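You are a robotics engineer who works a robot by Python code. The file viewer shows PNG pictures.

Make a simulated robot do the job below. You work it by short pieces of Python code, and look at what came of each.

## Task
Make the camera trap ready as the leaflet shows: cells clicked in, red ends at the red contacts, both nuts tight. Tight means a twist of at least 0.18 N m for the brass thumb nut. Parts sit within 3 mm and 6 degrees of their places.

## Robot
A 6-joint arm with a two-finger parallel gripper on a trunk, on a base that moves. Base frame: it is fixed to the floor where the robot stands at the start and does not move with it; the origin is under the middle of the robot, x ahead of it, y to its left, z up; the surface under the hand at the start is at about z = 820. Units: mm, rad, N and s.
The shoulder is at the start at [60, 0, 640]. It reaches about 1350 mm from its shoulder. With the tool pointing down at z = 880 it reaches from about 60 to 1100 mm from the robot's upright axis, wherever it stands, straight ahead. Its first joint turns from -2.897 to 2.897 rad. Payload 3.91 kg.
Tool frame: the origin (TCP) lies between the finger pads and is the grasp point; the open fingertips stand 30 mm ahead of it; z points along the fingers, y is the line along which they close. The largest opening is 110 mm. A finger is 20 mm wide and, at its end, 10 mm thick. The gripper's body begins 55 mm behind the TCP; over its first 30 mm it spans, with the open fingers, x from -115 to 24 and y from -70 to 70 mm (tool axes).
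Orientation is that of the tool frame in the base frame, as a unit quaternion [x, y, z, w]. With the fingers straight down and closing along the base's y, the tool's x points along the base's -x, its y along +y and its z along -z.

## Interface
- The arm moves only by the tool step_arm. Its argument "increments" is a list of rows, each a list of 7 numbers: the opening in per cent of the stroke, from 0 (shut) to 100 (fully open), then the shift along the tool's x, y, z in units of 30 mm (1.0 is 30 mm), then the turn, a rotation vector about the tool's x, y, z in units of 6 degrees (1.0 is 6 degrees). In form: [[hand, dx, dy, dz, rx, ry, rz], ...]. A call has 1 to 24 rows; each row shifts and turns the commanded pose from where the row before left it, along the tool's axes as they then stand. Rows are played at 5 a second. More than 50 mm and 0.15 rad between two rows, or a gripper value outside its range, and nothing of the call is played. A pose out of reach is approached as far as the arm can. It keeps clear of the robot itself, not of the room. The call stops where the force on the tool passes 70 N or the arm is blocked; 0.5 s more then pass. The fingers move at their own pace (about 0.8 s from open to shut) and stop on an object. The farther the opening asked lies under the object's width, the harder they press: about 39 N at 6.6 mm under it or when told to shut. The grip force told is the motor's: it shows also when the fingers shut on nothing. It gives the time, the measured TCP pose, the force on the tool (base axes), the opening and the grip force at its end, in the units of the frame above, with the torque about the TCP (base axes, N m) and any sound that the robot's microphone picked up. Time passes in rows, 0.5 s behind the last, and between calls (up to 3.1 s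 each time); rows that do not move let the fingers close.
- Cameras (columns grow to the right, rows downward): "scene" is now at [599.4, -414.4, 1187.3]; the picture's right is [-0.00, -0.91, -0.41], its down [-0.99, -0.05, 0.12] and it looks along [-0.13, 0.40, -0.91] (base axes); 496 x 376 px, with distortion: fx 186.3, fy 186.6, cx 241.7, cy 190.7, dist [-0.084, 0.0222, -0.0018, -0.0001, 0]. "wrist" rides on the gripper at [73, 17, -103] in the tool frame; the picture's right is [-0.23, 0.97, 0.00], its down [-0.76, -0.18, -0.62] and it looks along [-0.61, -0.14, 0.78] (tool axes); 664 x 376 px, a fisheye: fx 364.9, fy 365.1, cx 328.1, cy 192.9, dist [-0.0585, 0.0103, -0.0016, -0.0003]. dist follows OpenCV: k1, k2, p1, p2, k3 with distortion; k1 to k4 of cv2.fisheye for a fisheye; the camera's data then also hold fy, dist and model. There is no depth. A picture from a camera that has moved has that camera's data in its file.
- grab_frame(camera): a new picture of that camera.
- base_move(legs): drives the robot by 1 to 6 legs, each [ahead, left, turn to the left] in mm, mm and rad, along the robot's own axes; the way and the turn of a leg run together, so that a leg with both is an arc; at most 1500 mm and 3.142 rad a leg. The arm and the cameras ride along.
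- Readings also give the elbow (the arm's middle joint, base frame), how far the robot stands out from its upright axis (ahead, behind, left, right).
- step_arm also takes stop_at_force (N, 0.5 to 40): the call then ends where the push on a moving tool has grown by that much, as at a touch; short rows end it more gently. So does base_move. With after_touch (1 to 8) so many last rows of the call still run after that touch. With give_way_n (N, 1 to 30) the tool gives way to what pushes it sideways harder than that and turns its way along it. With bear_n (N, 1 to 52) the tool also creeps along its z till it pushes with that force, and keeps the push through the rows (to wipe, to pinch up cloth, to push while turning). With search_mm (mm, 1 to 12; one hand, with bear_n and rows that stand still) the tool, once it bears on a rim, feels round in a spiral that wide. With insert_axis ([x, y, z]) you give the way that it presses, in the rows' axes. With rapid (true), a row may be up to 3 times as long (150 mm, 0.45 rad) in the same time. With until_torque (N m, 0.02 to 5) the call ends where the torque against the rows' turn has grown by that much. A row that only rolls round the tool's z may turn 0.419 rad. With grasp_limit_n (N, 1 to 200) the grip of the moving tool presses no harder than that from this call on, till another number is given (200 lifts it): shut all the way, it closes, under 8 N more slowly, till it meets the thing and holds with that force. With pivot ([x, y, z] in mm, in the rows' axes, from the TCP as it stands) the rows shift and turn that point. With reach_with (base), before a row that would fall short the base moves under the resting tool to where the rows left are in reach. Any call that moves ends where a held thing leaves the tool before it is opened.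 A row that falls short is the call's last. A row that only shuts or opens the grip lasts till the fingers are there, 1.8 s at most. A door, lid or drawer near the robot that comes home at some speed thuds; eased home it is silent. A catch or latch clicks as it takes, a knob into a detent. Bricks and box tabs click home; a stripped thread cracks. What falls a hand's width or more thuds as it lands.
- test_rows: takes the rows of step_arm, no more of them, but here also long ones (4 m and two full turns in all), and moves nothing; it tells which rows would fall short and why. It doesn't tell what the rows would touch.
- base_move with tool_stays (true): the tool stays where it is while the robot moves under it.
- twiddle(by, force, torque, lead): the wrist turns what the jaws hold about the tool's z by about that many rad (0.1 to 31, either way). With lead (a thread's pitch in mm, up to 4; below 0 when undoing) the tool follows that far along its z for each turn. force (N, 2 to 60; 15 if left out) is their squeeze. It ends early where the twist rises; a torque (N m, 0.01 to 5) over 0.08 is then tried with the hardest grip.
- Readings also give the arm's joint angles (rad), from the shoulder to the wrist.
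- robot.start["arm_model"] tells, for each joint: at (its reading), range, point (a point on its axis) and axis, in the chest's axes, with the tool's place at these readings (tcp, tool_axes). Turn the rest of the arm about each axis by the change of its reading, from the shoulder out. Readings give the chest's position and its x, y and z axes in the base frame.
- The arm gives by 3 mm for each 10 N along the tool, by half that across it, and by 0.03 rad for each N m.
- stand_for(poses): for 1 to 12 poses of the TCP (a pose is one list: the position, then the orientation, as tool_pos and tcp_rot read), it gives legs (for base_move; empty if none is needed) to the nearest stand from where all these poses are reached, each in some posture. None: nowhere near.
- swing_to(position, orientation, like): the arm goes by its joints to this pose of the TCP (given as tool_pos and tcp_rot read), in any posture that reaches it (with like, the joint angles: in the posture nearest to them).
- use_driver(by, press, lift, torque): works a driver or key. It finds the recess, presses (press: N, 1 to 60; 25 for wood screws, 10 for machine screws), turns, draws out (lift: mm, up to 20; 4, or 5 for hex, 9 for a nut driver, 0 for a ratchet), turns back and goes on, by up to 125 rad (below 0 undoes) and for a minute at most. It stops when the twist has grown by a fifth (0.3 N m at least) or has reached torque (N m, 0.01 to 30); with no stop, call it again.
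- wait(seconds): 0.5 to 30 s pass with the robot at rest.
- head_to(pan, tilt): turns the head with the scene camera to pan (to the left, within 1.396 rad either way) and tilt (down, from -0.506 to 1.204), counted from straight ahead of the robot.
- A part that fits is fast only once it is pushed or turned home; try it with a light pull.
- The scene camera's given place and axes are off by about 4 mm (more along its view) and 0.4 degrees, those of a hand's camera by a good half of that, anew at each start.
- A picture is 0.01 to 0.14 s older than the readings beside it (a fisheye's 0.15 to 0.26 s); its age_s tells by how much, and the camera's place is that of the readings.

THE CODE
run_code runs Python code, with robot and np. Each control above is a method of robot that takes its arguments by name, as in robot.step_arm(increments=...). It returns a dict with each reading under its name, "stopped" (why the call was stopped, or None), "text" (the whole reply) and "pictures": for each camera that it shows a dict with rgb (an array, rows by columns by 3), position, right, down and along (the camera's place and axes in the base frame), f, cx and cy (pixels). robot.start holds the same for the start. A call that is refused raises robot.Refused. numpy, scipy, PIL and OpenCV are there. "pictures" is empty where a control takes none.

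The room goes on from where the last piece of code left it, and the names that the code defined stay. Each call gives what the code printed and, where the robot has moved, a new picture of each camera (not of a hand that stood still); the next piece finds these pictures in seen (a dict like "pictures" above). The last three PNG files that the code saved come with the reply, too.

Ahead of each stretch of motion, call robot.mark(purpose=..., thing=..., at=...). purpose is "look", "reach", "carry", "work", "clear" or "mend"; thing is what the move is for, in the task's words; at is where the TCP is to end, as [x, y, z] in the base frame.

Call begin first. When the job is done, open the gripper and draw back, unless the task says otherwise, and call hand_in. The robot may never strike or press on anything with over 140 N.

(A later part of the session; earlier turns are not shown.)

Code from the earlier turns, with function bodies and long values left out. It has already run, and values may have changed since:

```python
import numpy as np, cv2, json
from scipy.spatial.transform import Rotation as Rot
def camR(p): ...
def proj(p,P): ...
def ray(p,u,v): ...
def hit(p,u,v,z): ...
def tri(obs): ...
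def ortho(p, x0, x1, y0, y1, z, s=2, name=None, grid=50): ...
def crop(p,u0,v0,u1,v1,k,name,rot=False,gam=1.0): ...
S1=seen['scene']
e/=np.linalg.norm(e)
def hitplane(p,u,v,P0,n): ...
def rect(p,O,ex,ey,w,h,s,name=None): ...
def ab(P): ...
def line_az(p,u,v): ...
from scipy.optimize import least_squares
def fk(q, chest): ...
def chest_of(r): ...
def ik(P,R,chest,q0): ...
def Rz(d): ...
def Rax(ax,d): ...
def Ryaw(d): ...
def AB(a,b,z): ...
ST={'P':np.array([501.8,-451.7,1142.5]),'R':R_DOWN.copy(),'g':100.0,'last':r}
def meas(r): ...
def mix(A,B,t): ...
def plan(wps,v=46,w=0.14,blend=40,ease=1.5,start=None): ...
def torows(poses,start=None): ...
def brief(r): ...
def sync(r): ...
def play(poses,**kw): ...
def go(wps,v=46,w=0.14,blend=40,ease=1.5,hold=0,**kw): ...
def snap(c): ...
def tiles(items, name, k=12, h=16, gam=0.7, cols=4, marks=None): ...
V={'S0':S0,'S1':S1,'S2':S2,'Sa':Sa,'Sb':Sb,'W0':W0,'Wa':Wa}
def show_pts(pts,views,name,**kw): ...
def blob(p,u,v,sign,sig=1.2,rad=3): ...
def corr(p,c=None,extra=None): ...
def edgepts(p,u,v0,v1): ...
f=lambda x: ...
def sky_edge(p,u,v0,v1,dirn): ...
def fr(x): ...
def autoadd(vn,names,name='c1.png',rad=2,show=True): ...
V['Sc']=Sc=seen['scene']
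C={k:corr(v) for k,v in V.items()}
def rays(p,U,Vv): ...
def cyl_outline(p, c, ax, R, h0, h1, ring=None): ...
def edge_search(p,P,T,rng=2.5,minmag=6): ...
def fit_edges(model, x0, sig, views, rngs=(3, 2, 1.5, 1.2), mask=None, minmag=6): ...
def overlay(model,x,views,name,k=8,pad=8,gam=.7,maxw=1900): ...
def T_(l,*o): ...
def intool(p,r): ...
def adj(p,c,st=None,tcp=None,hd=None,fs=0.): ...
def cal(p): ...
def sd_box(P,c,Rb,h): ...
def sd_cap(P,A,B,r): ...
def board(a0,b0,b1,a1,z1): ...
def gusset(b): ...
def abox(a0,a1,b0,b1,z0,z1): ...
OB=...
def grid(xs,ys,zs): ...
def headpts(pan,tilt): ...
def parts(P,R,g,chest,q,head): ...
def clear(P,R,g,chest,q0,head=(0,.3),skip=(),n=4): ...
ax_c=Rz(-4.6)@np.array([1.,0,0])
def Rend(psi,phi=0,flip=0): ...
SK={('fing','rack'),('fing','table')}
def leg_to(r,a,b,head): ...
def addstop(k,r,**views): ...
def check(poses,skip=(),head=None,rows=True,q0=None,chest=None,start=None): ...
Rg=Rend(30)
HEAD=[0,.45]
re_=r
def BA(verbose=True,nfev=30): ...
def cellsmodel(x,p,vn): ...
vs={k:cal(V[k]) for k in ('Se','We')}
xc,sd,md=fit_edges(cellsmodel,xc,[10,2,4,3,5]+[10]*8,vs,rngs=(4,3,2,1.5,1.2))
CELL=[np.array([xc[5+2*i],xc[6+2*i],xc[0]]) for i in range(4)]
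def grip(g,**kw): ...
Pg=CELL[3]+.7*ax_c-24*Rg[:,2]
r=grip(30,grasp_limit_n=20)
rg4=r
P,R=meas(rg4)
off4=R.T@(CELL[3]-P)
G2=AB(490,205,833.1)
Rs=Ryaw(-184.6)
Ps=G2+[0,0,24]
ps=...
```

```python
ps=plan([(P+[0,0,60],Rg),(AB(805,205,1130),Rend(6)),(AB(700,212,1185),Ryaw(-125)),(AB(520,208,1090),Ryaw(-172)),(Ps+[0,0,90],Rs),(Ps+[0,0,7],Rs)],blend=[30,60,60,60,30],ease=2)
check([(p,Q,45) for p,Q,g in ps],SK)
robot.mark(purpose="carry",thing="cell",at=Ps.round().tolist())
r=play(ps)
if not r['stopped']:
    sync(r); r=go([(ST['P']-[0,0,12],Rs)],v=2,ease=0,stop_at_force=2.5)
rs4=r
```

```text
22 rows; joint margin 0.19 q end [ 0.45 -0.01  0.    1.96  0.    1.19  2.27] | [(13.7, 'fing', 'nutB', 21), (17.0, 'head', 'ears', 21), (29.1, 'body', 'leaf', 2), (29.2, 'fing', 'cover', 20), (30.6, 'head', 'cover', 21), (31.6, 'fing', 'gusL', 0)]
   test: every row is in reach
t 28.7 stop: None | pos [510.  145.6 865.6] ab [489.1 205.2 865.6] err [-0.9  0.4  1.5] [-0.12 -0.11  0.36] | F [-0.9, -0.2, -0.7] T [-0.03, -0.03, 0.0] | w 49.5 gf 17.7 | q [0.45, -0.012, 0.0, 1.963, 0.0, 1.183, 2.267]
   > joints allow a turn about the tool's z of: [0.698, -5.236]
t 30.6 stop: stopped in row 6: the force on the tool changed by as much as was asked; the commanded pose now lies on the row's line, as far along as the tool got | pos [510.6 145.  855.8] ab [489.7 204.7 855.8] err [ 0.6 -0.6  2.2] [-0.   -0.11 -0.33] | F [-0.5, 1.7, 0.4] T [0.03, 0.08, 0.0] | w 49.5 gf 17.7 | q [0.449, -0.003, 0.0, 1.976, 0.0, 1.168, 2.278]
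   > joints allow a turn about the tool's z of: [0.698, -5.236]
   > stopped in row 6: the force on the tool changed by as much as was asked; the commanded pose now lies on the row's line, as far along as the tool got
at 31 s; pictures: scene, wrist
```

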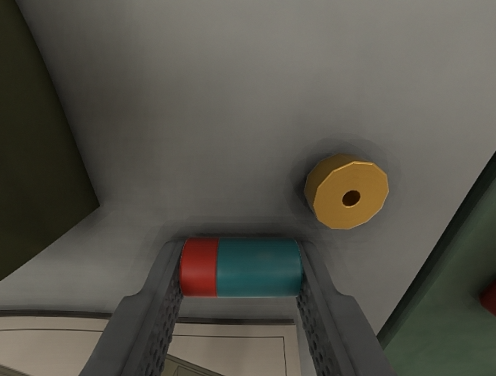

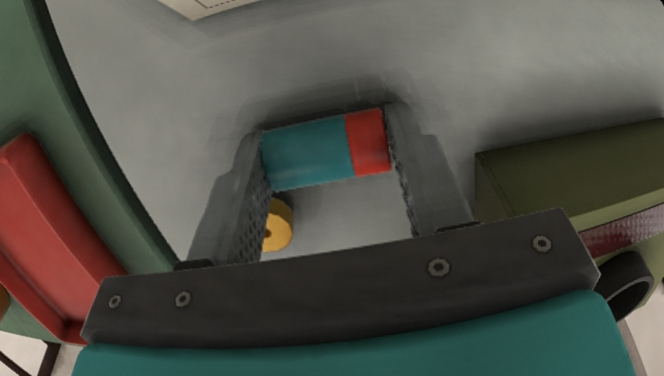

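```python
P,R=meas(rs4); cpos=P+R@off4; print(ab(cpos))
Rr=Ryaw(-94.6); Pr=np.r_[cpos[:2],856.3]
robot.mark(purpose="reach",thing="cell",at=Pr.round().tolist())
r=grip(64)
ps=plan([(P+[0,0,20],Ryaw(-176),64),(Pr+[0,0,20],Ryaw(-103),64),(Pr,Rr,46)],blend=6,v=14,ease=1)
check(ps,SK)
r=play(ps); rr4=r
```

```text
[489.4 203.6 832.6]
t 31.2 stop: None | pos [510.2 145.  855.3] ab [489.3 204.7 855.3] err [-0.4  0.  -0.5] [0.12 0.11 0.  ] | F [-0.3, -0.3, -0.5] T [0.01, 0.01, 0.01] | w 70.0 gf 0.0 | q [0.449, -0.003, 0.0, 1.976, 0.0, 1.168, 2.278]
   > mean force: [-0.38, 0.06, 0.75]
   > joints allow a turn about the tool's z of: [0.698, -5.236]
13 rows; joint margin 0.59 q end [0.45 0.   0.   1.97 0.   1.17 0.7 ] | [(7.4, 'fing', 'nutB', 3), (10.2, 'head', 'cover', 12), (15.5, 'head', 'ears', 0), (22.0, 'fing', 'cover', 0), (24.7, 'fing', 'leaf', 9), (29.2, 'fing', 'ears', 11)]
   test: every row is in reach
t 34.4 stop: None | pos [510.1 144.4 853.9] ab [489.3 204.1 853.9] err [-0.   0.5 -2.4] [0.33 0.15 0.14] | F [0.2, -0.6, -0.7] T [0.01, 0.0, -0.02] | w 50.6 gf 0.0 | q [0.45, -0.002, 0.0, 1.972, 0.0, 1.175, 0.696]
   > joints allow a turn about the tool's z of: [2.269, -3.665]
at 34 s; pictures: scene, wrist
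```

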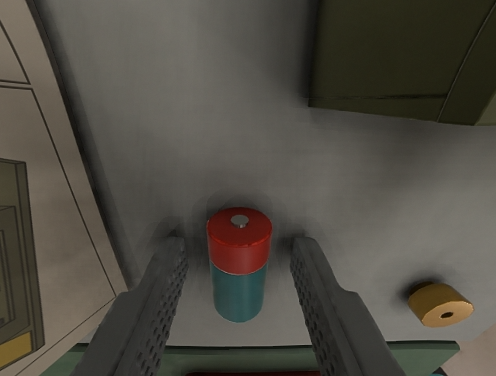

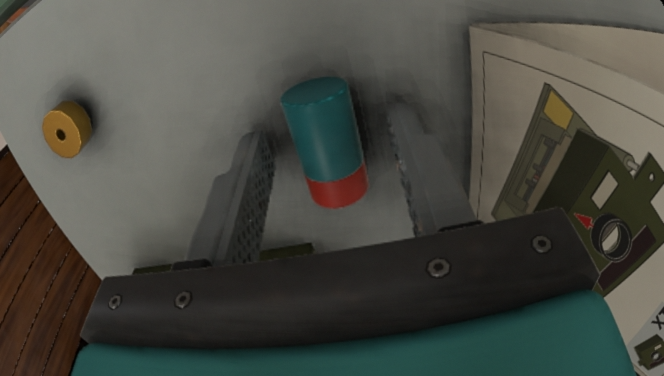

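```python
robot.mark(purpose="reach",thing="cell",at=Pr.round().tolist())
r=grip(10,grasp_limit_n=30); rh4=r
def onecell(x,p,vn):
    ax=Rot.from_euler('yz',[x[4],x[3]],degrees=True).as_matrix()@np.array([1.,0,0])
    P,T,tag=cyl_outline(p,x[:3],ax,13.1,-24.1,24.1,9.8); return P,T
r=robot.wait(seconds=0.5) if False else r
Sh=snap('scene'); Wh=snap('wrist')
vs={'S':intool(cal(Sh),rh4),'W':intool(cal(Wh),rh4)}
xh,sd,md=fit_edges(onecell,[0,0,21.3,180,0],[5,3,5,5,5],vs,rngs=(4,3,2,1.5)); print(xh.round(1),md)
overlay(onecell,xh,vs,'c2.png',gam=.55,pad=20)
crop(S1,280,205,415,325,11,'c1.png',gam=.55); crop(Sc,0,220,100,376,9,'c3.png',gam=.55)
```

```text
t 35.7 stop: None | pos [510.6 144.3 854. ] ab [489.8 204.  854. ] err [ 0.5  0.4 -2.3] [0.34 0.31 0.3 ] | F [0.7, 0.9, -0.4] T [0.0, -0.02, 0.01] | w 25.2 gf 26.6 | q [0.449, -0.002, 0.0, 1.972, 0.0, 1.176, 0.696]
   > mean force: [0.12, 0.14, -0.06]
   > joints allow a turn about the tool's z of: [2.269, -3.665]
[  0.7   0.9  20.6 180.9   1.2] 0.484151782630775
at 36 s; pictures: scene, wrist, c2.png, c1.png, c3.png
```

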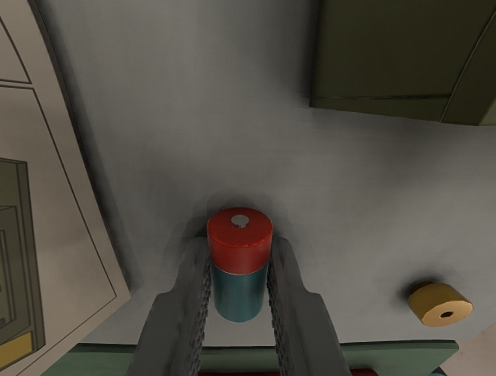

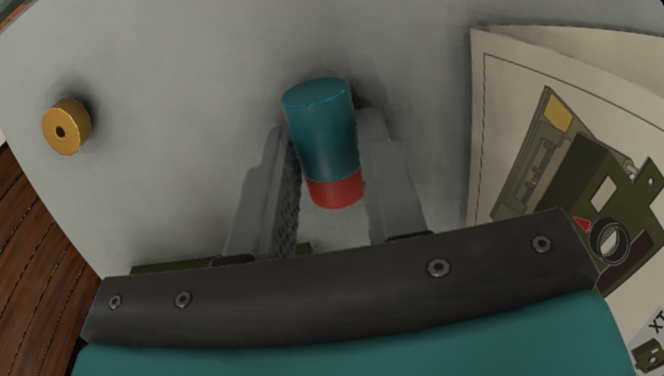

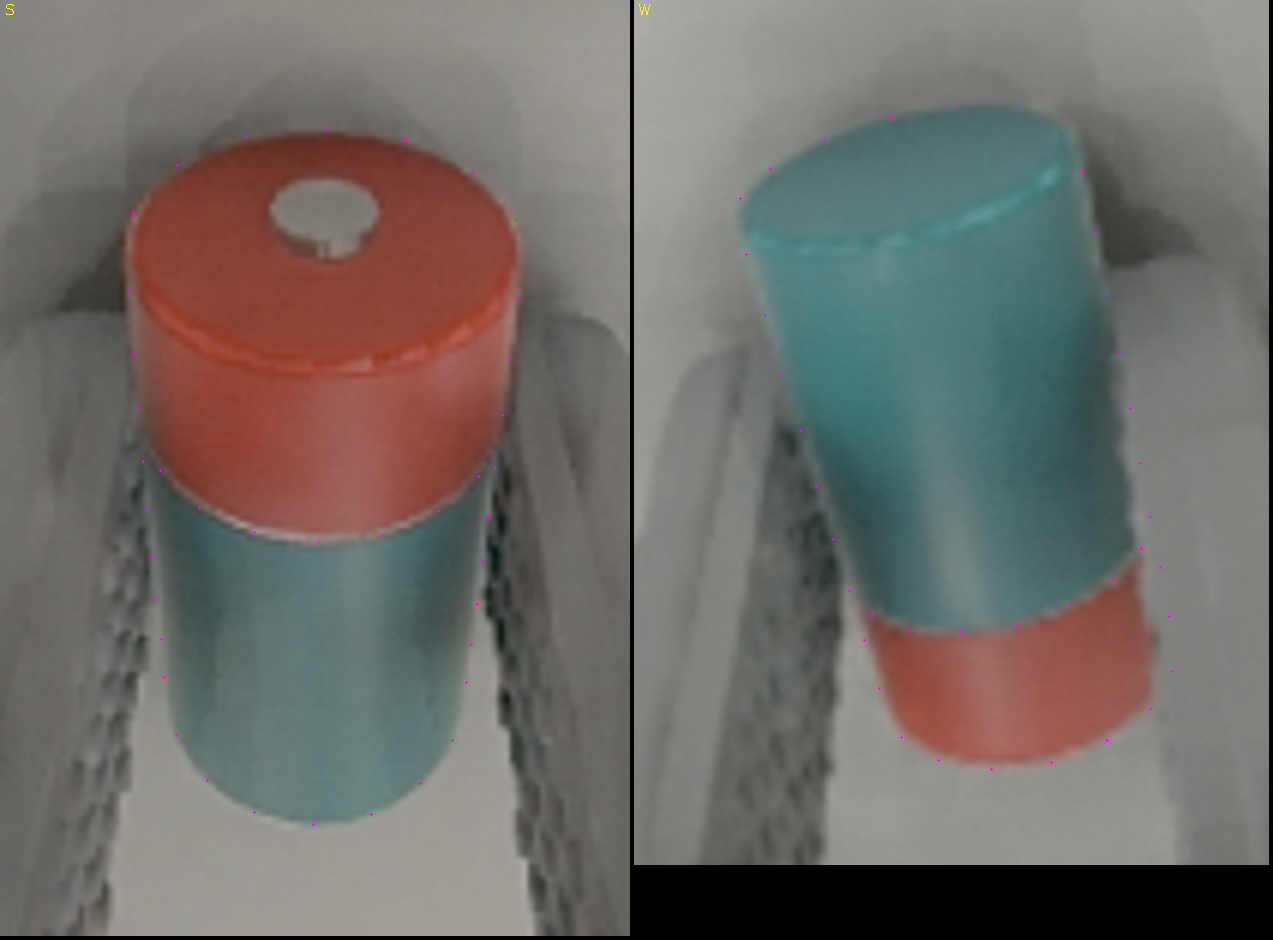

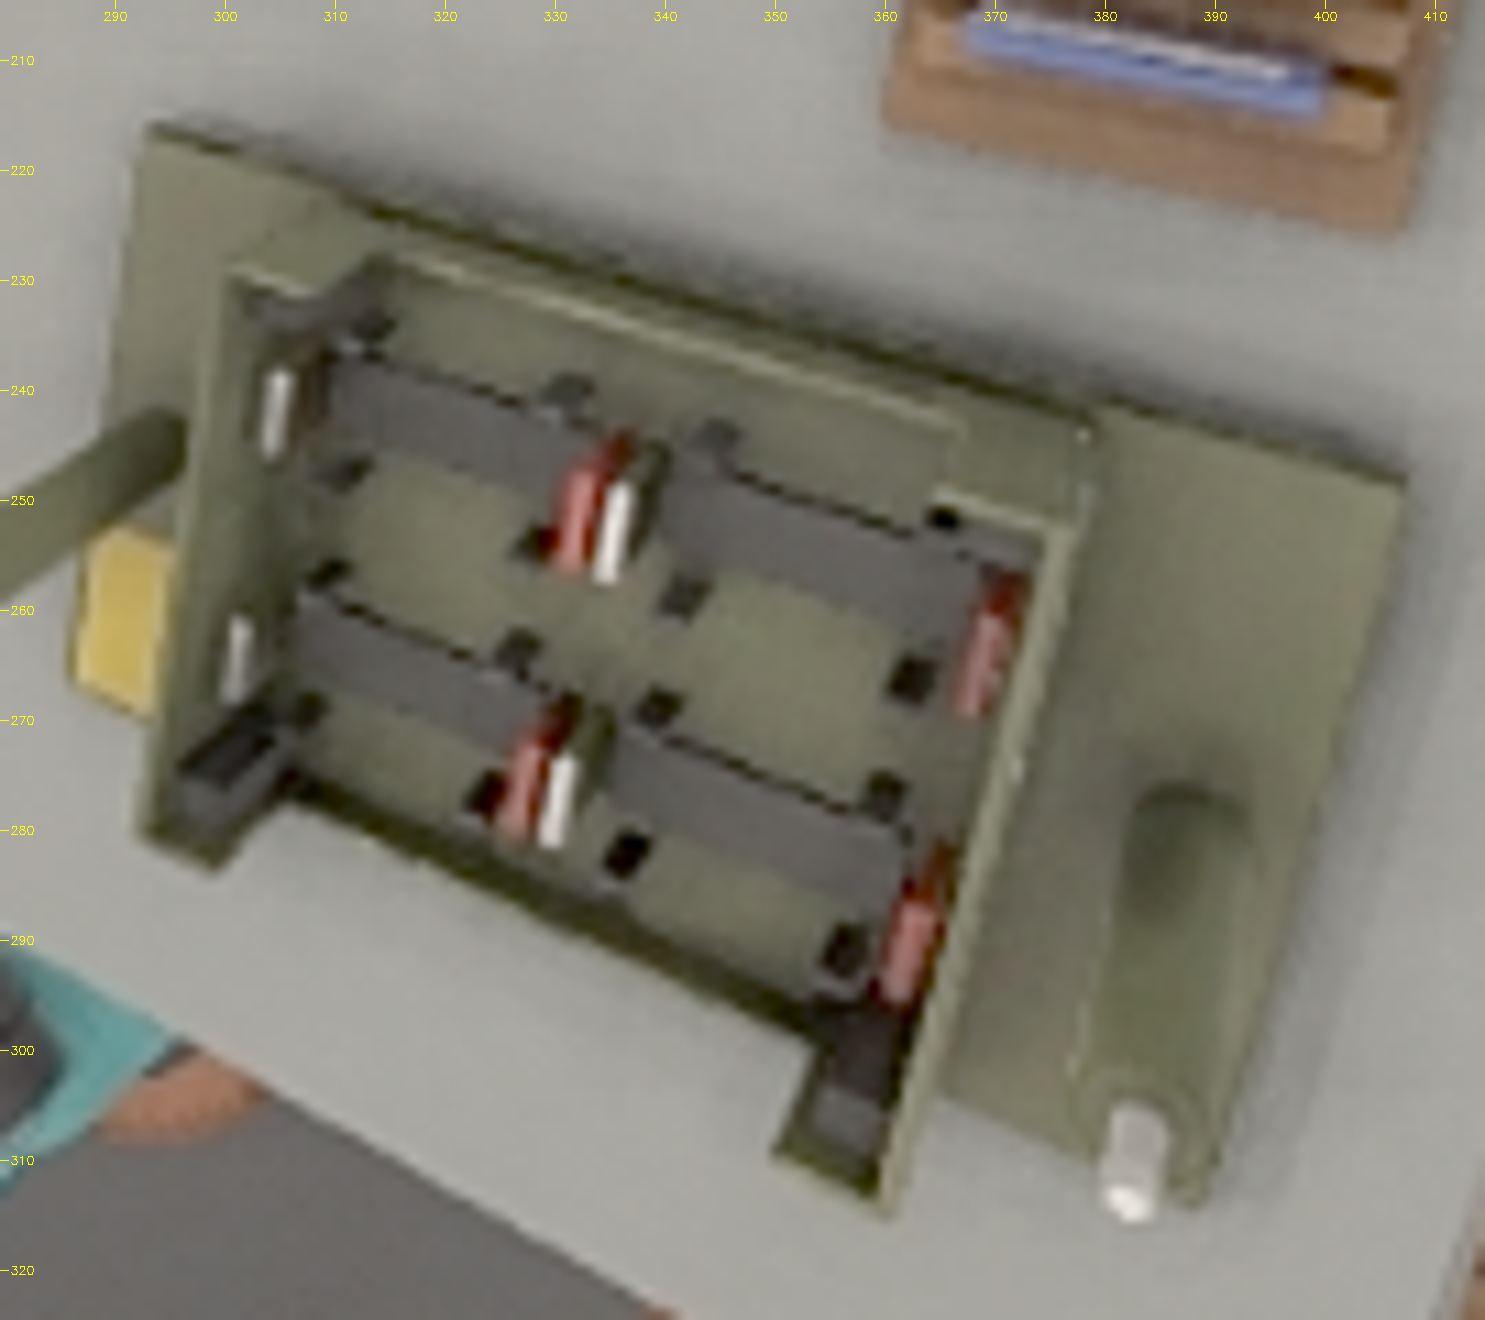

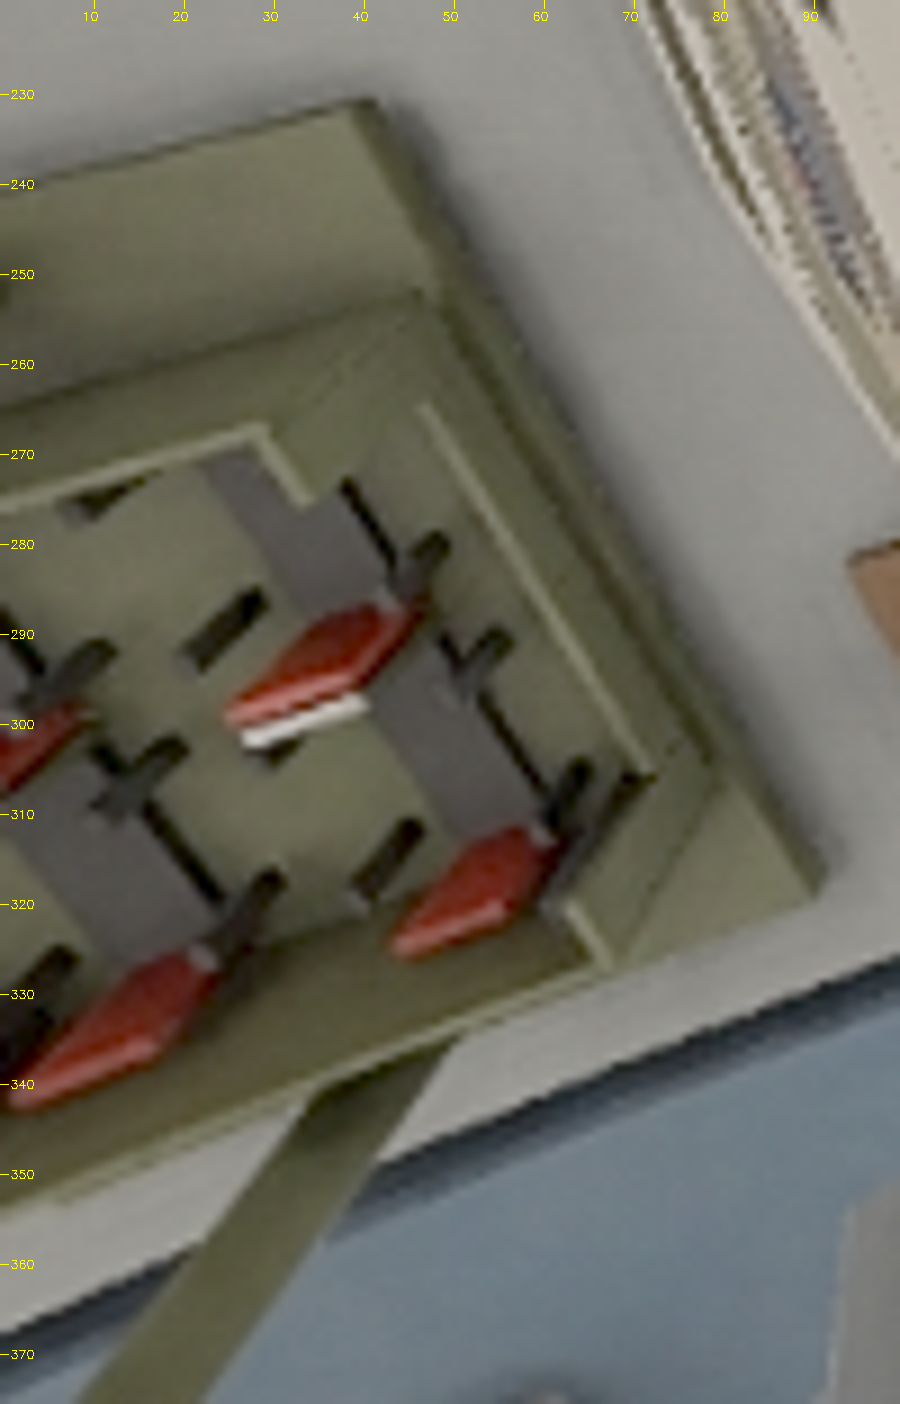

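```python
T_('wall top far-left',('S1',300.3,229),('Sc',29,267),('S0',224.5,226.7))
T_('wall top far-right',('S1',376.5,252.5),('Sc',67.5,326.5),('S0',289,241.5))
T_('plate far-left',('S1',293,216.3),('Sc',39,231),('S0',218.7,215.5))
T_('plate far-right',('S1',407.3,248.5),('Sc',90.5,319),('S0',313,234.7))
T_('white mid far',('S1',335.3,252.8),('Sc',33.3,300),('S0',257.2,246.3))
T_('red mid far',('S1',332,252.2),('Sc',31.5,297),('S0',254.3,245.2))
T_('red right far',('S1',368.5,265),('Sc',50,323),('S0',284.7,253.3))
T_('red right near',('S1',362.2,291),('Sc',8.5,339),('S0',280.8,277.3))
T_('low wall far',('S1',313,227.3),('Sc',46.5,264.5),('S0',236,223.8))
for l,u,v in [('studR',382.3,313.8),('studL',270.6,260.9)]: print(l,ab(hit(C['S1'],u,v,925.5)))
for l,u,v in [('white left far',304.7,242),('white left near',301,264.3),('red mid near',327,276.5),('white mid near',330.2,277.3)]: print(l,ab(hit(C['S1'],u,v,852)))
for l,u,v in [('wall near-left',292,280),('wall near-right',360.5,315.5)]: print(l,ab(hit(C['S1'],u,v,870)))
```

```text
wall top far-left [ 476.4 -240.4  870.1] ab [ 501.6 -182.   870.1] [[0.2, -0.5], [-1.7, 0.4], [0.3, -0.2]]
wall top far-right [ 465.6 -369.2  869.8] ab [ 506.2 -311.2  869.8] [[-0.1, -0.2], [-0.3, 0.1], [0.2, -0.0]]
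plate far-left [ 484.8 -201.2  825.7] ab [ 505.3 -142.1  825.7] [[0.1, 0.0], [-1.0, 0.1], [0.2, -0.4]]
plate far-right [ 467.8 -407.8  825.6] ab [ 513.  -349.3  825.6] [[-0.1, -0.3], [-0.2, 0.1], [0.1, 0.1]]
white mid far [ 438.9 -304.5  852.8] ab [ 472.  -250.2  852.8] [[0.1, -0.0], [-0.8, 0.2], [0.1, -0.3]]
red mid far [ 439.  -298.3  852.3] ab [ 471.4 -244.   852.3] [[0.1, -0.6], [-1.0, 0.3], [0.2, 0.1]]
red right far [ 433.7 -359.8  852.2] ab [ 473.5 -305.6  852.2] [[0.3, -0.3], [-1.0, 0.4], [0.1, -0.2]]
red right near [ 381.4 -355.   851.8] ab [ 420.9 -307.1  851.8] [[-0.3, -0.2], [-0.8, 0.4], [0.4, -0.2]]
low wall far [ 477.3 -255.4  845.1] ab [ 504.3 -196.8  845.1] [[-0.1, -0.7], [-1.9, 0.4], [0.7, -0.3]]
studR [ 447.5 -338.2  925.5]
studL [ 441.  -157.7  925.5]
white left far [ 469.  -188.7  852. ]
white left near [ 417.1 -190.2  852. ]
red mid near [ 417.3 -245.6  852. ]
white mid near [ 418.7 -251.6  852. ]
wall near-left [ 383.7 -184.3  870. ]
wall near-right [ 386.5 -316.3  870. ]
at 36 s; pictures: none, as the robot has not moved
```

```python
BC=AB(444.3,-248,0); BY=-4.8
def BP(u,v,z): return np.r_[BC[:2],0]+Rz(BY)@np.array([u,v,0.])+[0,0,z]
def bloc(P): return (Rz(-BY)@(np.asarray(P)-np.r_[BC[:2],0])).round(2)
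def bbox(u0,u1,v0,v1,z0,z1): return lambda P: sd_box(P,BP((u0+u1)/2,(v0+v1)/2,(z0+z1)/2),Rz(BY),np.array([u1-u0,v1-v0,z1-z0])/2)
del OB['trap']
OB['wallL']=bbox(-61,61,63,67,820,871); OB['wallR']=bbox(-61,61,-67,-63,820,871); OB['lowF']=bbox(58,61,-67,67,820,846); OB['lowN']=bbox(-61,-58,-67,67,820,846)
OB['studL']=lambda P:np.minimum(sd_cap(P,BP(0,90,830),BP(0,90,923),3),sd_cap(P,BP(0,90,830),BP(0,90,900),8))
OB['studR']=lambda P:np.minimum(sd_cap(P,BP(0,-90,830),BP(0,-90,923),3),sd_cap(P,BP(0,-90,830),BP(0,-90,900),8))
OB['card']=abox(560,585,-325,-270,820,870); OB['module']=abox(678,803,-352,-212,820,866)
sync(rh4); ST['g']=10
Rb=Ryaw(BY-90); Pa=BP(26.3,29.3,915)
ps=plan([(ST['P']+[0,0,95],Rb),(AB(485,60,985),Rb),(Pa+[0,0,75],Rb),(Pa,Rb)],blend=[50,60,45],ease=2)
check([(p,Q,23) for p,Q,g in ps],SK)
print(clear(BP(26.3,29.3,862),Rb,23,chest_of(rh4),rh4['joint angles'],HEAD,SK,6)[0])
robot.mark(purpose="carry",thing="cell",at=Pa.round().tolist())
r=play(ps); rf=r
```

```text
15 rows; joint margin 0.39 q end [0.78 0.59 0.   1.04 0.   1.51 0.37] | [(18.7, 'head', 'cover', 0), (19.5, 'fing', 'nutB', 0), (27.5, 'fing', 'wallL', 14), (31.1, 'head', 'ears', 0), (34.1, 'fing', 'studL', 10), (38.1, 'head', 'studR', 14)]
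   test: every row is in reach
[(9.0, 'fing', 'lowF'), (17.4, 'head', 'studR'), (23.7, 'fing', 'wallL'), (24.6, 'head', 'wallR'), (30.8, 'body', 'studL'), (41.3, 'neck', 'studR')]
t 40.0 stop: None | pos [ 437.4 -271.1  917.8] ab [ 466.5 -217.1  917.8] err [-2.9  1.   2.8] [-0.01 -0.16  0.02] | F [-0.3, -0.8, -0.1] T [0.0, 0.01, 0.01] | w 25.2 gf 27.0 | q [0.785, 0.576, 0.0, 1.049, 0.002, 1.511, 0.368]
   > joints allow a turn about the tool's z of: [2.618, -3.316]
at 40 s; pictures: scene, wrist
```

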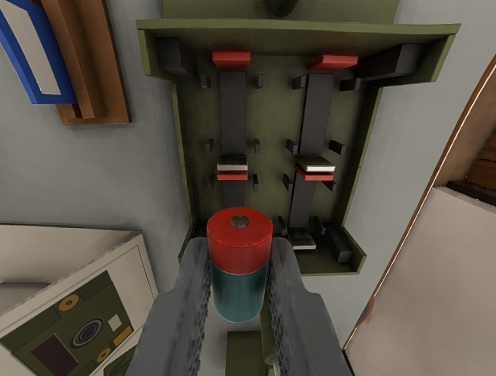

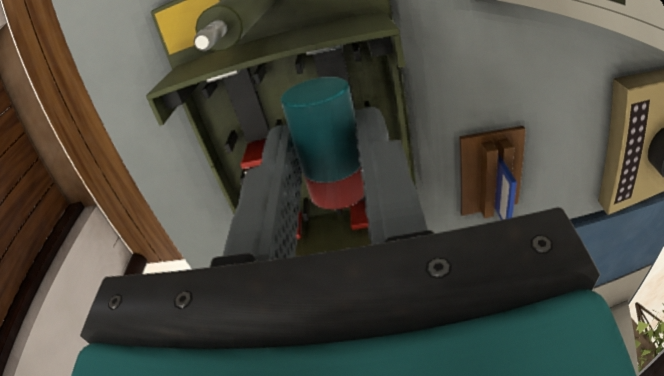

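```python
addstop(5,rf,Sf=seen['scene'],Wf=seen['wrist']); Sf=V['Sf']; Wf=V['Wf']
crop(Sf,125,0,470,290,5,'c1.png',gam=.5); crop(Wf,135,0,430,240,6,'c2.png',gam=.5)
```

```text
at 40 s; pictures: c1.png, c2.png
```

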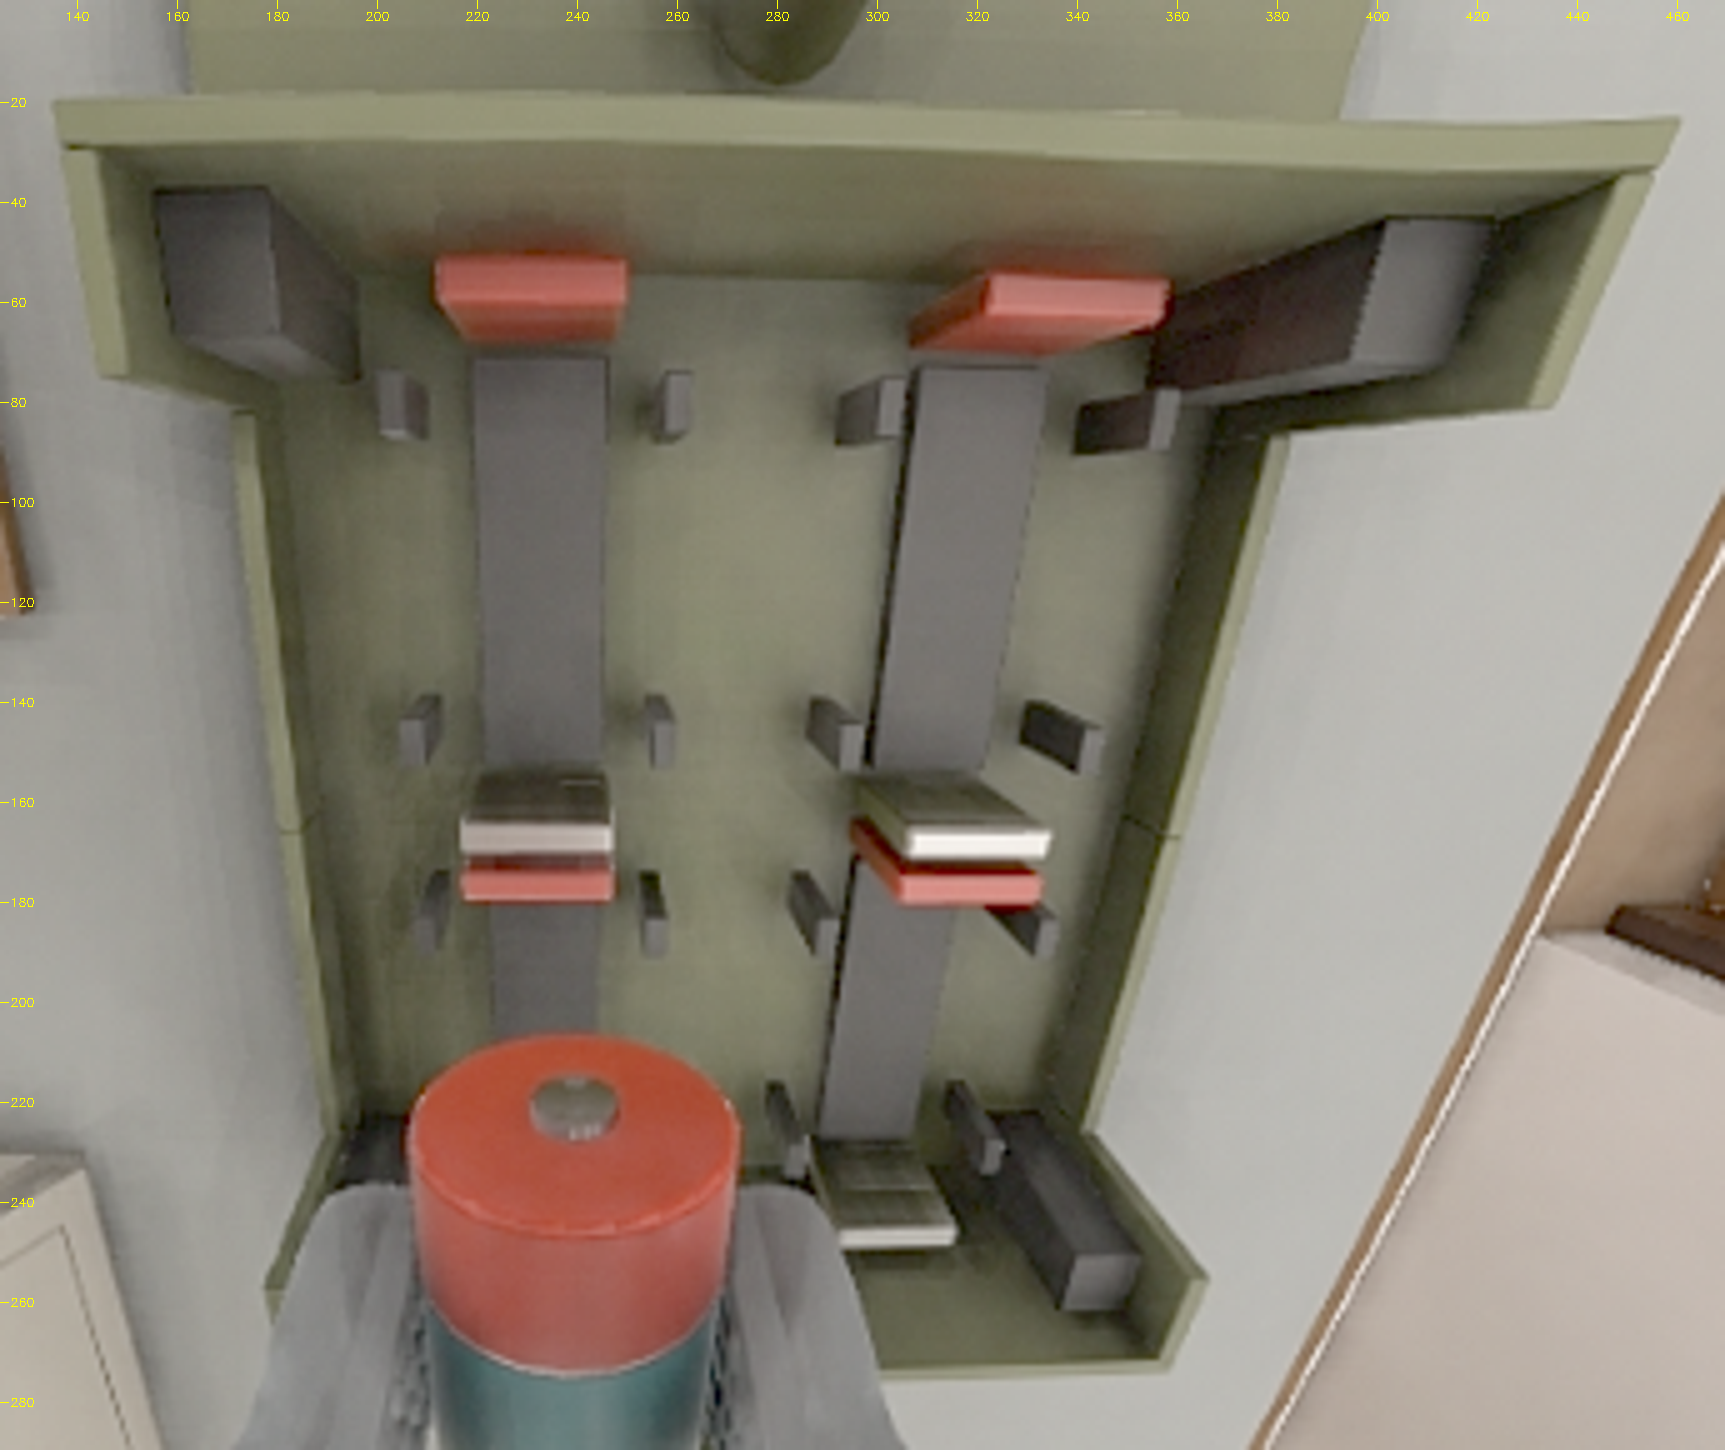

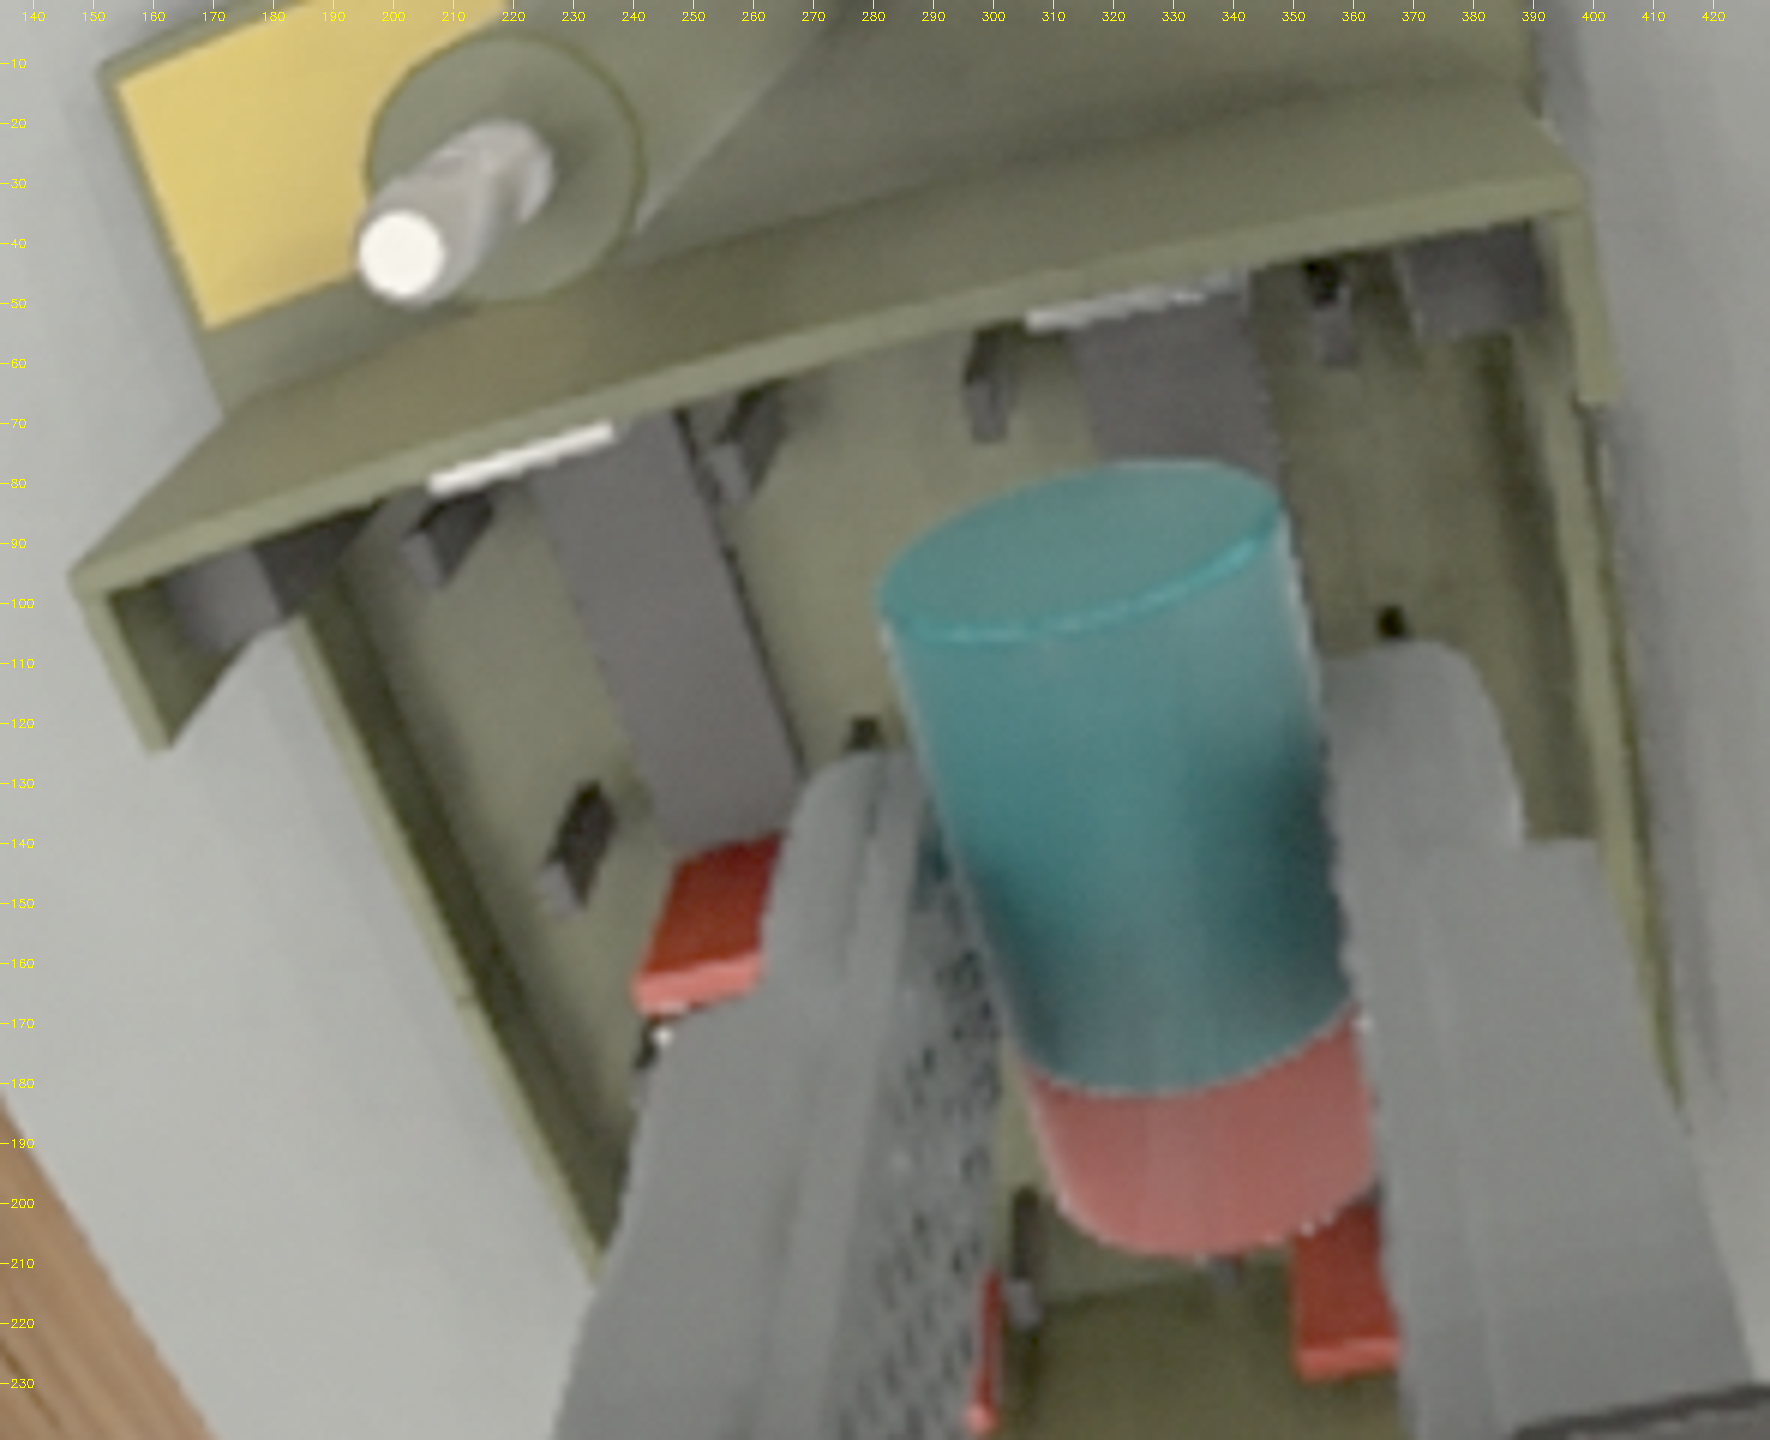

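```python
BN=['cx','cy','yaw','zc','row','cw','mR1','mR0','mW0','mW1','oW0','oR0','ct','zw','wu','wv0','wv1','zs','sw','pv','zt','zp','rp']
B0=dict(cx=BC[0],cy=BC[1],yaw=-4.8,zc=852,row=26.2,cw=9,mR1=5,mR0=1,mW0=1,mW1=5,oW0=56.5,oR0=56.5,ct=4,zw=870,wu=61,wv0=63,wv1=66,zs=829,sw=9.3,pv=90,zt=926,zp=908,rp=7)
BS=dict(cx=8,cy=8,yaw=2,zc=4,row=2,cw=2,mR1=2,mR0=2,mW0=2,mW1=2,oW0=2,oR0=2,ct=1,zw=4,wu=3,wv0=3,wv1=3,zs=3,sw=2,pv=2,zt=3,zp=6,rp=2)
def seg(L,A,B,n=4,m=.15):
    A=np.array(A,float);B=np.array(B,float)
    for t in np.linspace(m,1-m,n): L.append(np.r_[A+(B-A)*t,(B-A)/np.linalg.norm(B-A)])
def rct(L,u0,u1,v0,v1,z,sides='uUvV',n=4):
    if 'v' in sides: seg(L,[u0,v0,z],[u1,v0,z],n)
    if 'V' in sides: seg(L,[u0,v1,z],[u1,v1,z],n)
    if 'u' in sides: seg(L,[u0,v0,z],[u0,v1,z],2,.35)
    if 'U' in sides: seg(L,[u1,v0,z],[u1,v1,z],2,.35)
def circ(L,u,v,z,r,angs):
    for a in np.radians(angs): L.append(np.r_[u+r*np.cos(a),v+r*np.sin(a),z,-np.sin(a),np.cos(a),0])
def toworld(L,cx,cy,yaw):
    L=np.array(L); Q=Rz(yaw); return L[:,:3]@Q.T+[cx,cy,0],L[:,3:]@Q.T
def basemodel(x,p,vn):
    b=dict(zip(BN,x)); L=[]; g=lambda k:b[k]; row,cw,zc=b['row'],b['cw'],b['zc']
    if vn=='Sf':
        for s_ in (1,-1):
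            u0,u1=s_*row-cw,s_*row+cw
            rct(L,u0,u1,-b['oR0']-b['ct'],-b['oR0'],zc); rct(L,u0,u1,-b['mW1'],-b['mW0'],zc); rct(L,u0,u1,b['mR0'],b['mR1'],zc)
            for t in (1,-1): seg(L,[s_*row+t*b['sw'],-50,b['zs']],[s_*row+t*b['sw'],-12,b['zs']],5)
        rct(L,-row-cw,-row+cw-3,b['oW0'],b['oW0']+b['ct'],zc,'uvV')
        rct(L,-b['wu'],b['wu'],-b['wv1'],-b['wv0'],b['zw'],'vVuU',10)
        seg(L,[-b['wu'],b['wv1'],b['zw']],[-25,b['wv1'],b['zw']],5)
        for s_ in (1,-1): seg(L,[s_*b['wu'],-62,b['zw']],[s_*b['wu'],-49,b['zw']],3)
        seg(L,[-b['wu'],62,b['zw']],[-b['wu'],49,b['zw']],3)
    if vn=='Wf':
        rct(L,-b['wu'],b['wu'],b['wv0'],b['wv1'],b['zw'],'vV',12)
        for s_ in (1,-1):
            seg(L,[s_*b['wu'],62,b['zw']],[s_*b['wu'],49,b['zw']],3)
            seg(L,[s_*row-cw,b['oW0'],zc],[s_*row+cw,b['oW0'],zc],4)
        for t in (1,-1): seg(L,[-row+t*b['sw'],48,b['zs']],[-row+t*b['sw'],14,b['zs']],5); seg(L,[row+t*b['sw'],52,b['zs']],[row+t*b['sw'],42,b['zs']],2)
        rct(L,-row-cw,-row+2,b['mR0'],b['mR1'],zc,'uvV',3); rct(L,row+cw-11,row+cw,-b['oR0']-b['ct'],-b['oR0'],zc,'vV',3)
        circ(L,0,b['pv'],b['zt'],2.0,np.arange(0,360,45)); circ(L,0,b['pv'],b['zp'],b['rp'],[0,20,40,60,80,100,120,140,-20])
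    if vn in('S1','S0'):
        for s_ in (1,-1):
            for t in (1,-1):
                seg(L,[s_*row+t*b['sw'],-42,b['zs']],[s_*row+t*b['sw'],-18,b['zs']],3); seg(L,[s_*row+t*b['sw'],42,b['zs']],[s_*row+t*b['sw'],18,b['zs']],3)
            seg(L,[-55,s_*b['wv1'],b['zw']],[55,s_*b['wv1'],b['zw']],6)
    return toworld(L,b['cx'],b['cy'],b['yaw'])
vs={k:cal(V[k]) for k in ('Sf','Wf')}
xb=np.array([B0[k] for k in BN],float); overlay(basemodel,xb,vs,'c1.png',gam=.5)
```

```text
at 40 s; pictures: c1.png
```

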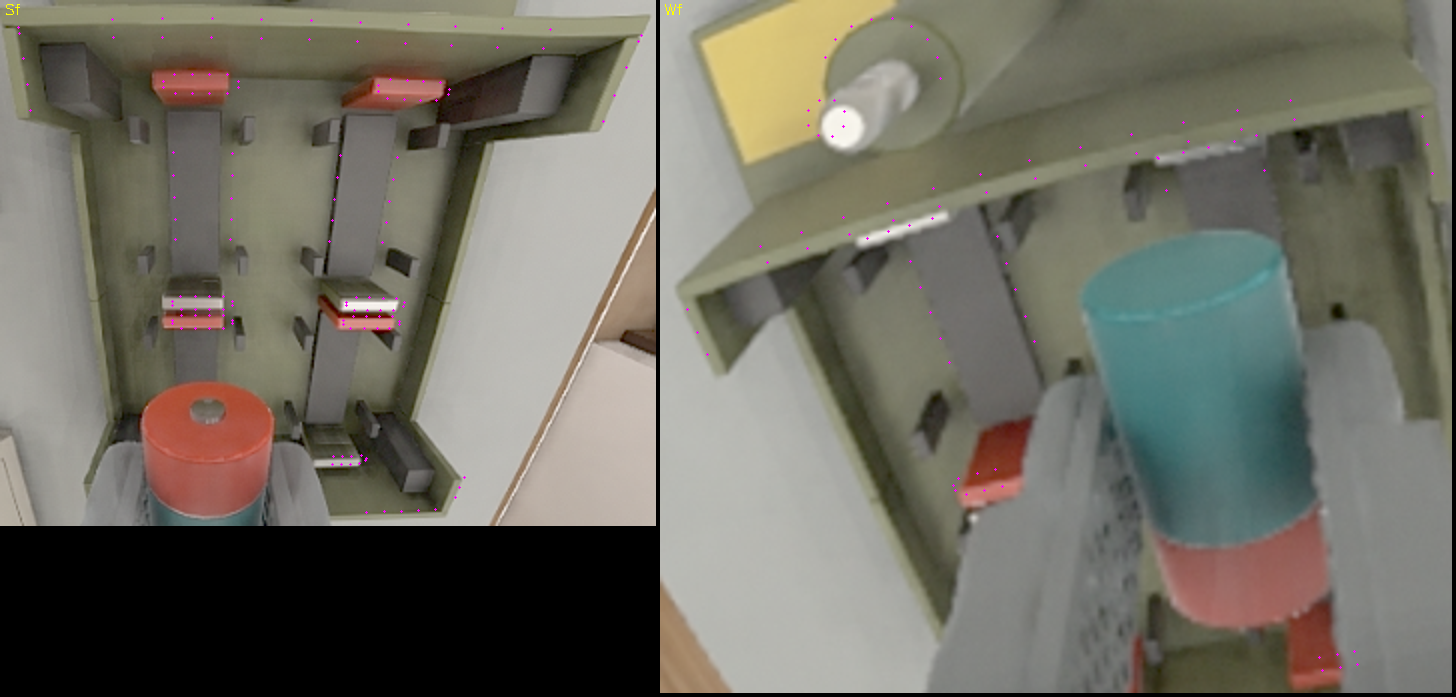

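```python
def pk(b):
    r_,c,zc,ct=b['row'],b['cw'],b['zc'],b['ct']
    S=[((b['wu'],-b['wv1'],b['zw']),53,100),((-b['wu'],-b['wv1'],b['zw']),1680,118),((-b['wu'],b['wv1'],b['zw']),1171,1372),((b['wu'],-b['wv0'],b['zw']),62,146),((-b['wu'],-b['wv0'],b['zw']),1657,168)]
    for s_,v0,v1,pp in [(1,-b['oR0']-ct,-b['oR0'],[(436,256),(628,258),(626,303),(440,300)]),(-1,-b['oR0']-ct,-b['oR0'],[(988,275),(1170,280),(1160,318),(985,315)]),
        (1,-b['mW1'],-b['mW0'],[(461,820),(612,822),(612,853),(463,852)]),(1,b['mR0'],b['mR1'],[(461,870),(614,870),(612,900),(464,899)]),
        (-1,-b['mW1'],-b['mW0'],[(908,830),(1051,831),(1044,858),(905,857)]),(-1,b['mR0'],b['mR1'],[(902,873),(1042,874),(1036,904),(898,903)])]:
        for (du,v),q in zip([(c,v0),(-c,v0),(-c,v1),(c,v1)],pp): S.append(((s_*r_+du,v,zc),*q))
    S+=[((-r_-c,b['oW0'],zc),957,1226),((-r_-c,b['oW0']+ct,zc),952,1246),((r_+b['sw'],-54,b['zs']),473,360),((r_-b['sw'],-54,b['zs']),608,360),((-r_+b['sw'],-54,b['zs']),918,367),((-r_-b['sw'],-54,b['zs']),1047,370)]
    Wp=[((-b['wu'],b['wv1'],b['zw']),67,575),((b['wu'],b['wv1'],b['zw']),1583,172),((0,b['pv'],b['zt']),402,254),((0,b['pv'],b['zp']),505,168),((-r_-c,b['oW0'],zc),433,494),((-r_+c,b['oW0'],zc),614,438),
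        ((-r_-c,b['mR1'],zc),634,977),((-r_-c,b['mR0'],zc),645,1016),((r_-c,-b['oR0'],zc),1295,1346),((r_-c,-b['oR0']-ct,zc),1300,1378),((r_-c,b['oW0'],zc),1030,332)]
    return S,Wp
sgb=np.array([BS[k] for k in BN],float); xb0=np.array([B0[k] for k in BN],float)
def fp_(x):
    b=dict(zip(BN,x)); S,Wp=pk(b); res=[(x-xb0)/sgb]; Wd_=lambda L:np.array(L)@Rz(b['yaw']).T+[b['cx'],b['cy'],0]
    res.append((proj(vs['Sf'],Wd_([t[0] for t in S]))-np.array([[124.5+t[1]/5,-.5+t[2]/5] for t in S])).ravel()/.5)
    res.append((proj(vs['Wf'],Wd_([t[0] for t in Wp]))-np.array([[134.5+t[1]/6,-.5+t[2]/6] for t in Wp])).ravel()/.5)
    res.append((proj(C['S1'],Wd_([(0,b['pv'],b['zt']),(0,-b['pv'],b['zt'])]))-[[270.6,260.9],[382.3,313.8]]).ravel()/.8)
    return np.concatenate(res)
o=least_squares(fp_,xb0,loss='soft_l1'); xb=o.x; print(dict(zip(BN,xb.round(1).tolist()))); print((o.fun[len(BN):]*.5).round(1).reshape(-1,2).tolist())
xb2,sd,md=fit_edges(basemodel,xb,np.minimum(sgb,1.5),vs,rngs=(1.5,1.2,1.2),minmag=3); print(dict(zip(BN,xb2.round(1).tolist())),md)
overlay(basemodel,xb2,{'Sf':vs['Sf']},'c1.png',gam=.5,k=4); overlay(basemodel,xb2,{'Wf':vs['Wf']},'c2.png',gam=.5)
```

```text
{'cx': 414.2, 'cy': -300.1, 'yaw': -4.9, 'zc': 854.5, 'row': 26.1, 'cw': 8.9, 'mR1': 4.8, 'mR0': 1.0, 'mW0': 1.1, 'mW1': 4.6, 'oW0': 56.7, 'oR0': 56.3, 'ct': 3.5, 'zw': 873.4, 'wu': 60.1, 'wv0': 63.3, 'wv1': 66.0, 'zs': 833.4, 'sw': 7.8, 'pv': 89.9, 'zt': 929.5, 'zp': 912.0, 'rp': 7.0}
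[[-0.0, 0.0], [0.2, -0.1], [-0.1, -0.5], [-0.3, -0.0], [-0.1, 0.0], [0.1, 0.4], [-0.2, 0.2], [0.0, -0.2], [-0.3, 0.2], [0.4, -1.0], [-0.0, -0.2], [0.2, 0.7], [-0.2, -0.5], [0.2, 0.8], [0.7, 0.5], [0.6, 0.2], [0.1, 0.3], [0.7, -0.0], [0.1, 0.1], [0.4, 0.2], [0.4, 0.2], [0.3, -0.6], [0.8, -0.4], [1.0, -0.1], [-0.0, -0.2], [0.0, -0.1], [0.6, -0.1], [0.5, -0.2], [-0.1, -0.2], [0.4, 0.5], [0.5, 0.1], [0.1, 0.1], [0.1, 0.3], [0.1, 0.4], [0.2, 0.9], [2.7, -0.7], [0.1, 0.6], [0.0, -0.1], [0.2, 0.2], [2.4, -0.2], [3.4, -0.3], [1.7, -0.2], [2.1, -1.4], [1.2, -0.2], [1.3, -1.7], [0.5, 0.2], [-0.3, -0.2], [0.3, 0.3]]
{'cx': 414.2, 'cy': -300.0, 'yaw': -5.0, 'zc': 854.7, 'row': 26.0, 'cw': 8.6, 'mR1': 4.5, 'mR0': 1.1, 'mW0': 1.5, 'mW1': 4.7, 'oW0': 56.5, 'oR0': 56.4, 'ct': 3.2, 'zw': 873.5, 'wu': 60.1, 'wv0': 63.4, 'wv1': 66.1, 'zs': 834.9, 'sw': 7.9, 'pv': 89.8, 'zt': 929.8, 'zp': 913.1, 'rp': 7.3} 0.16661670656185515
at 40 s; pictures: c1.png, c2.png
```

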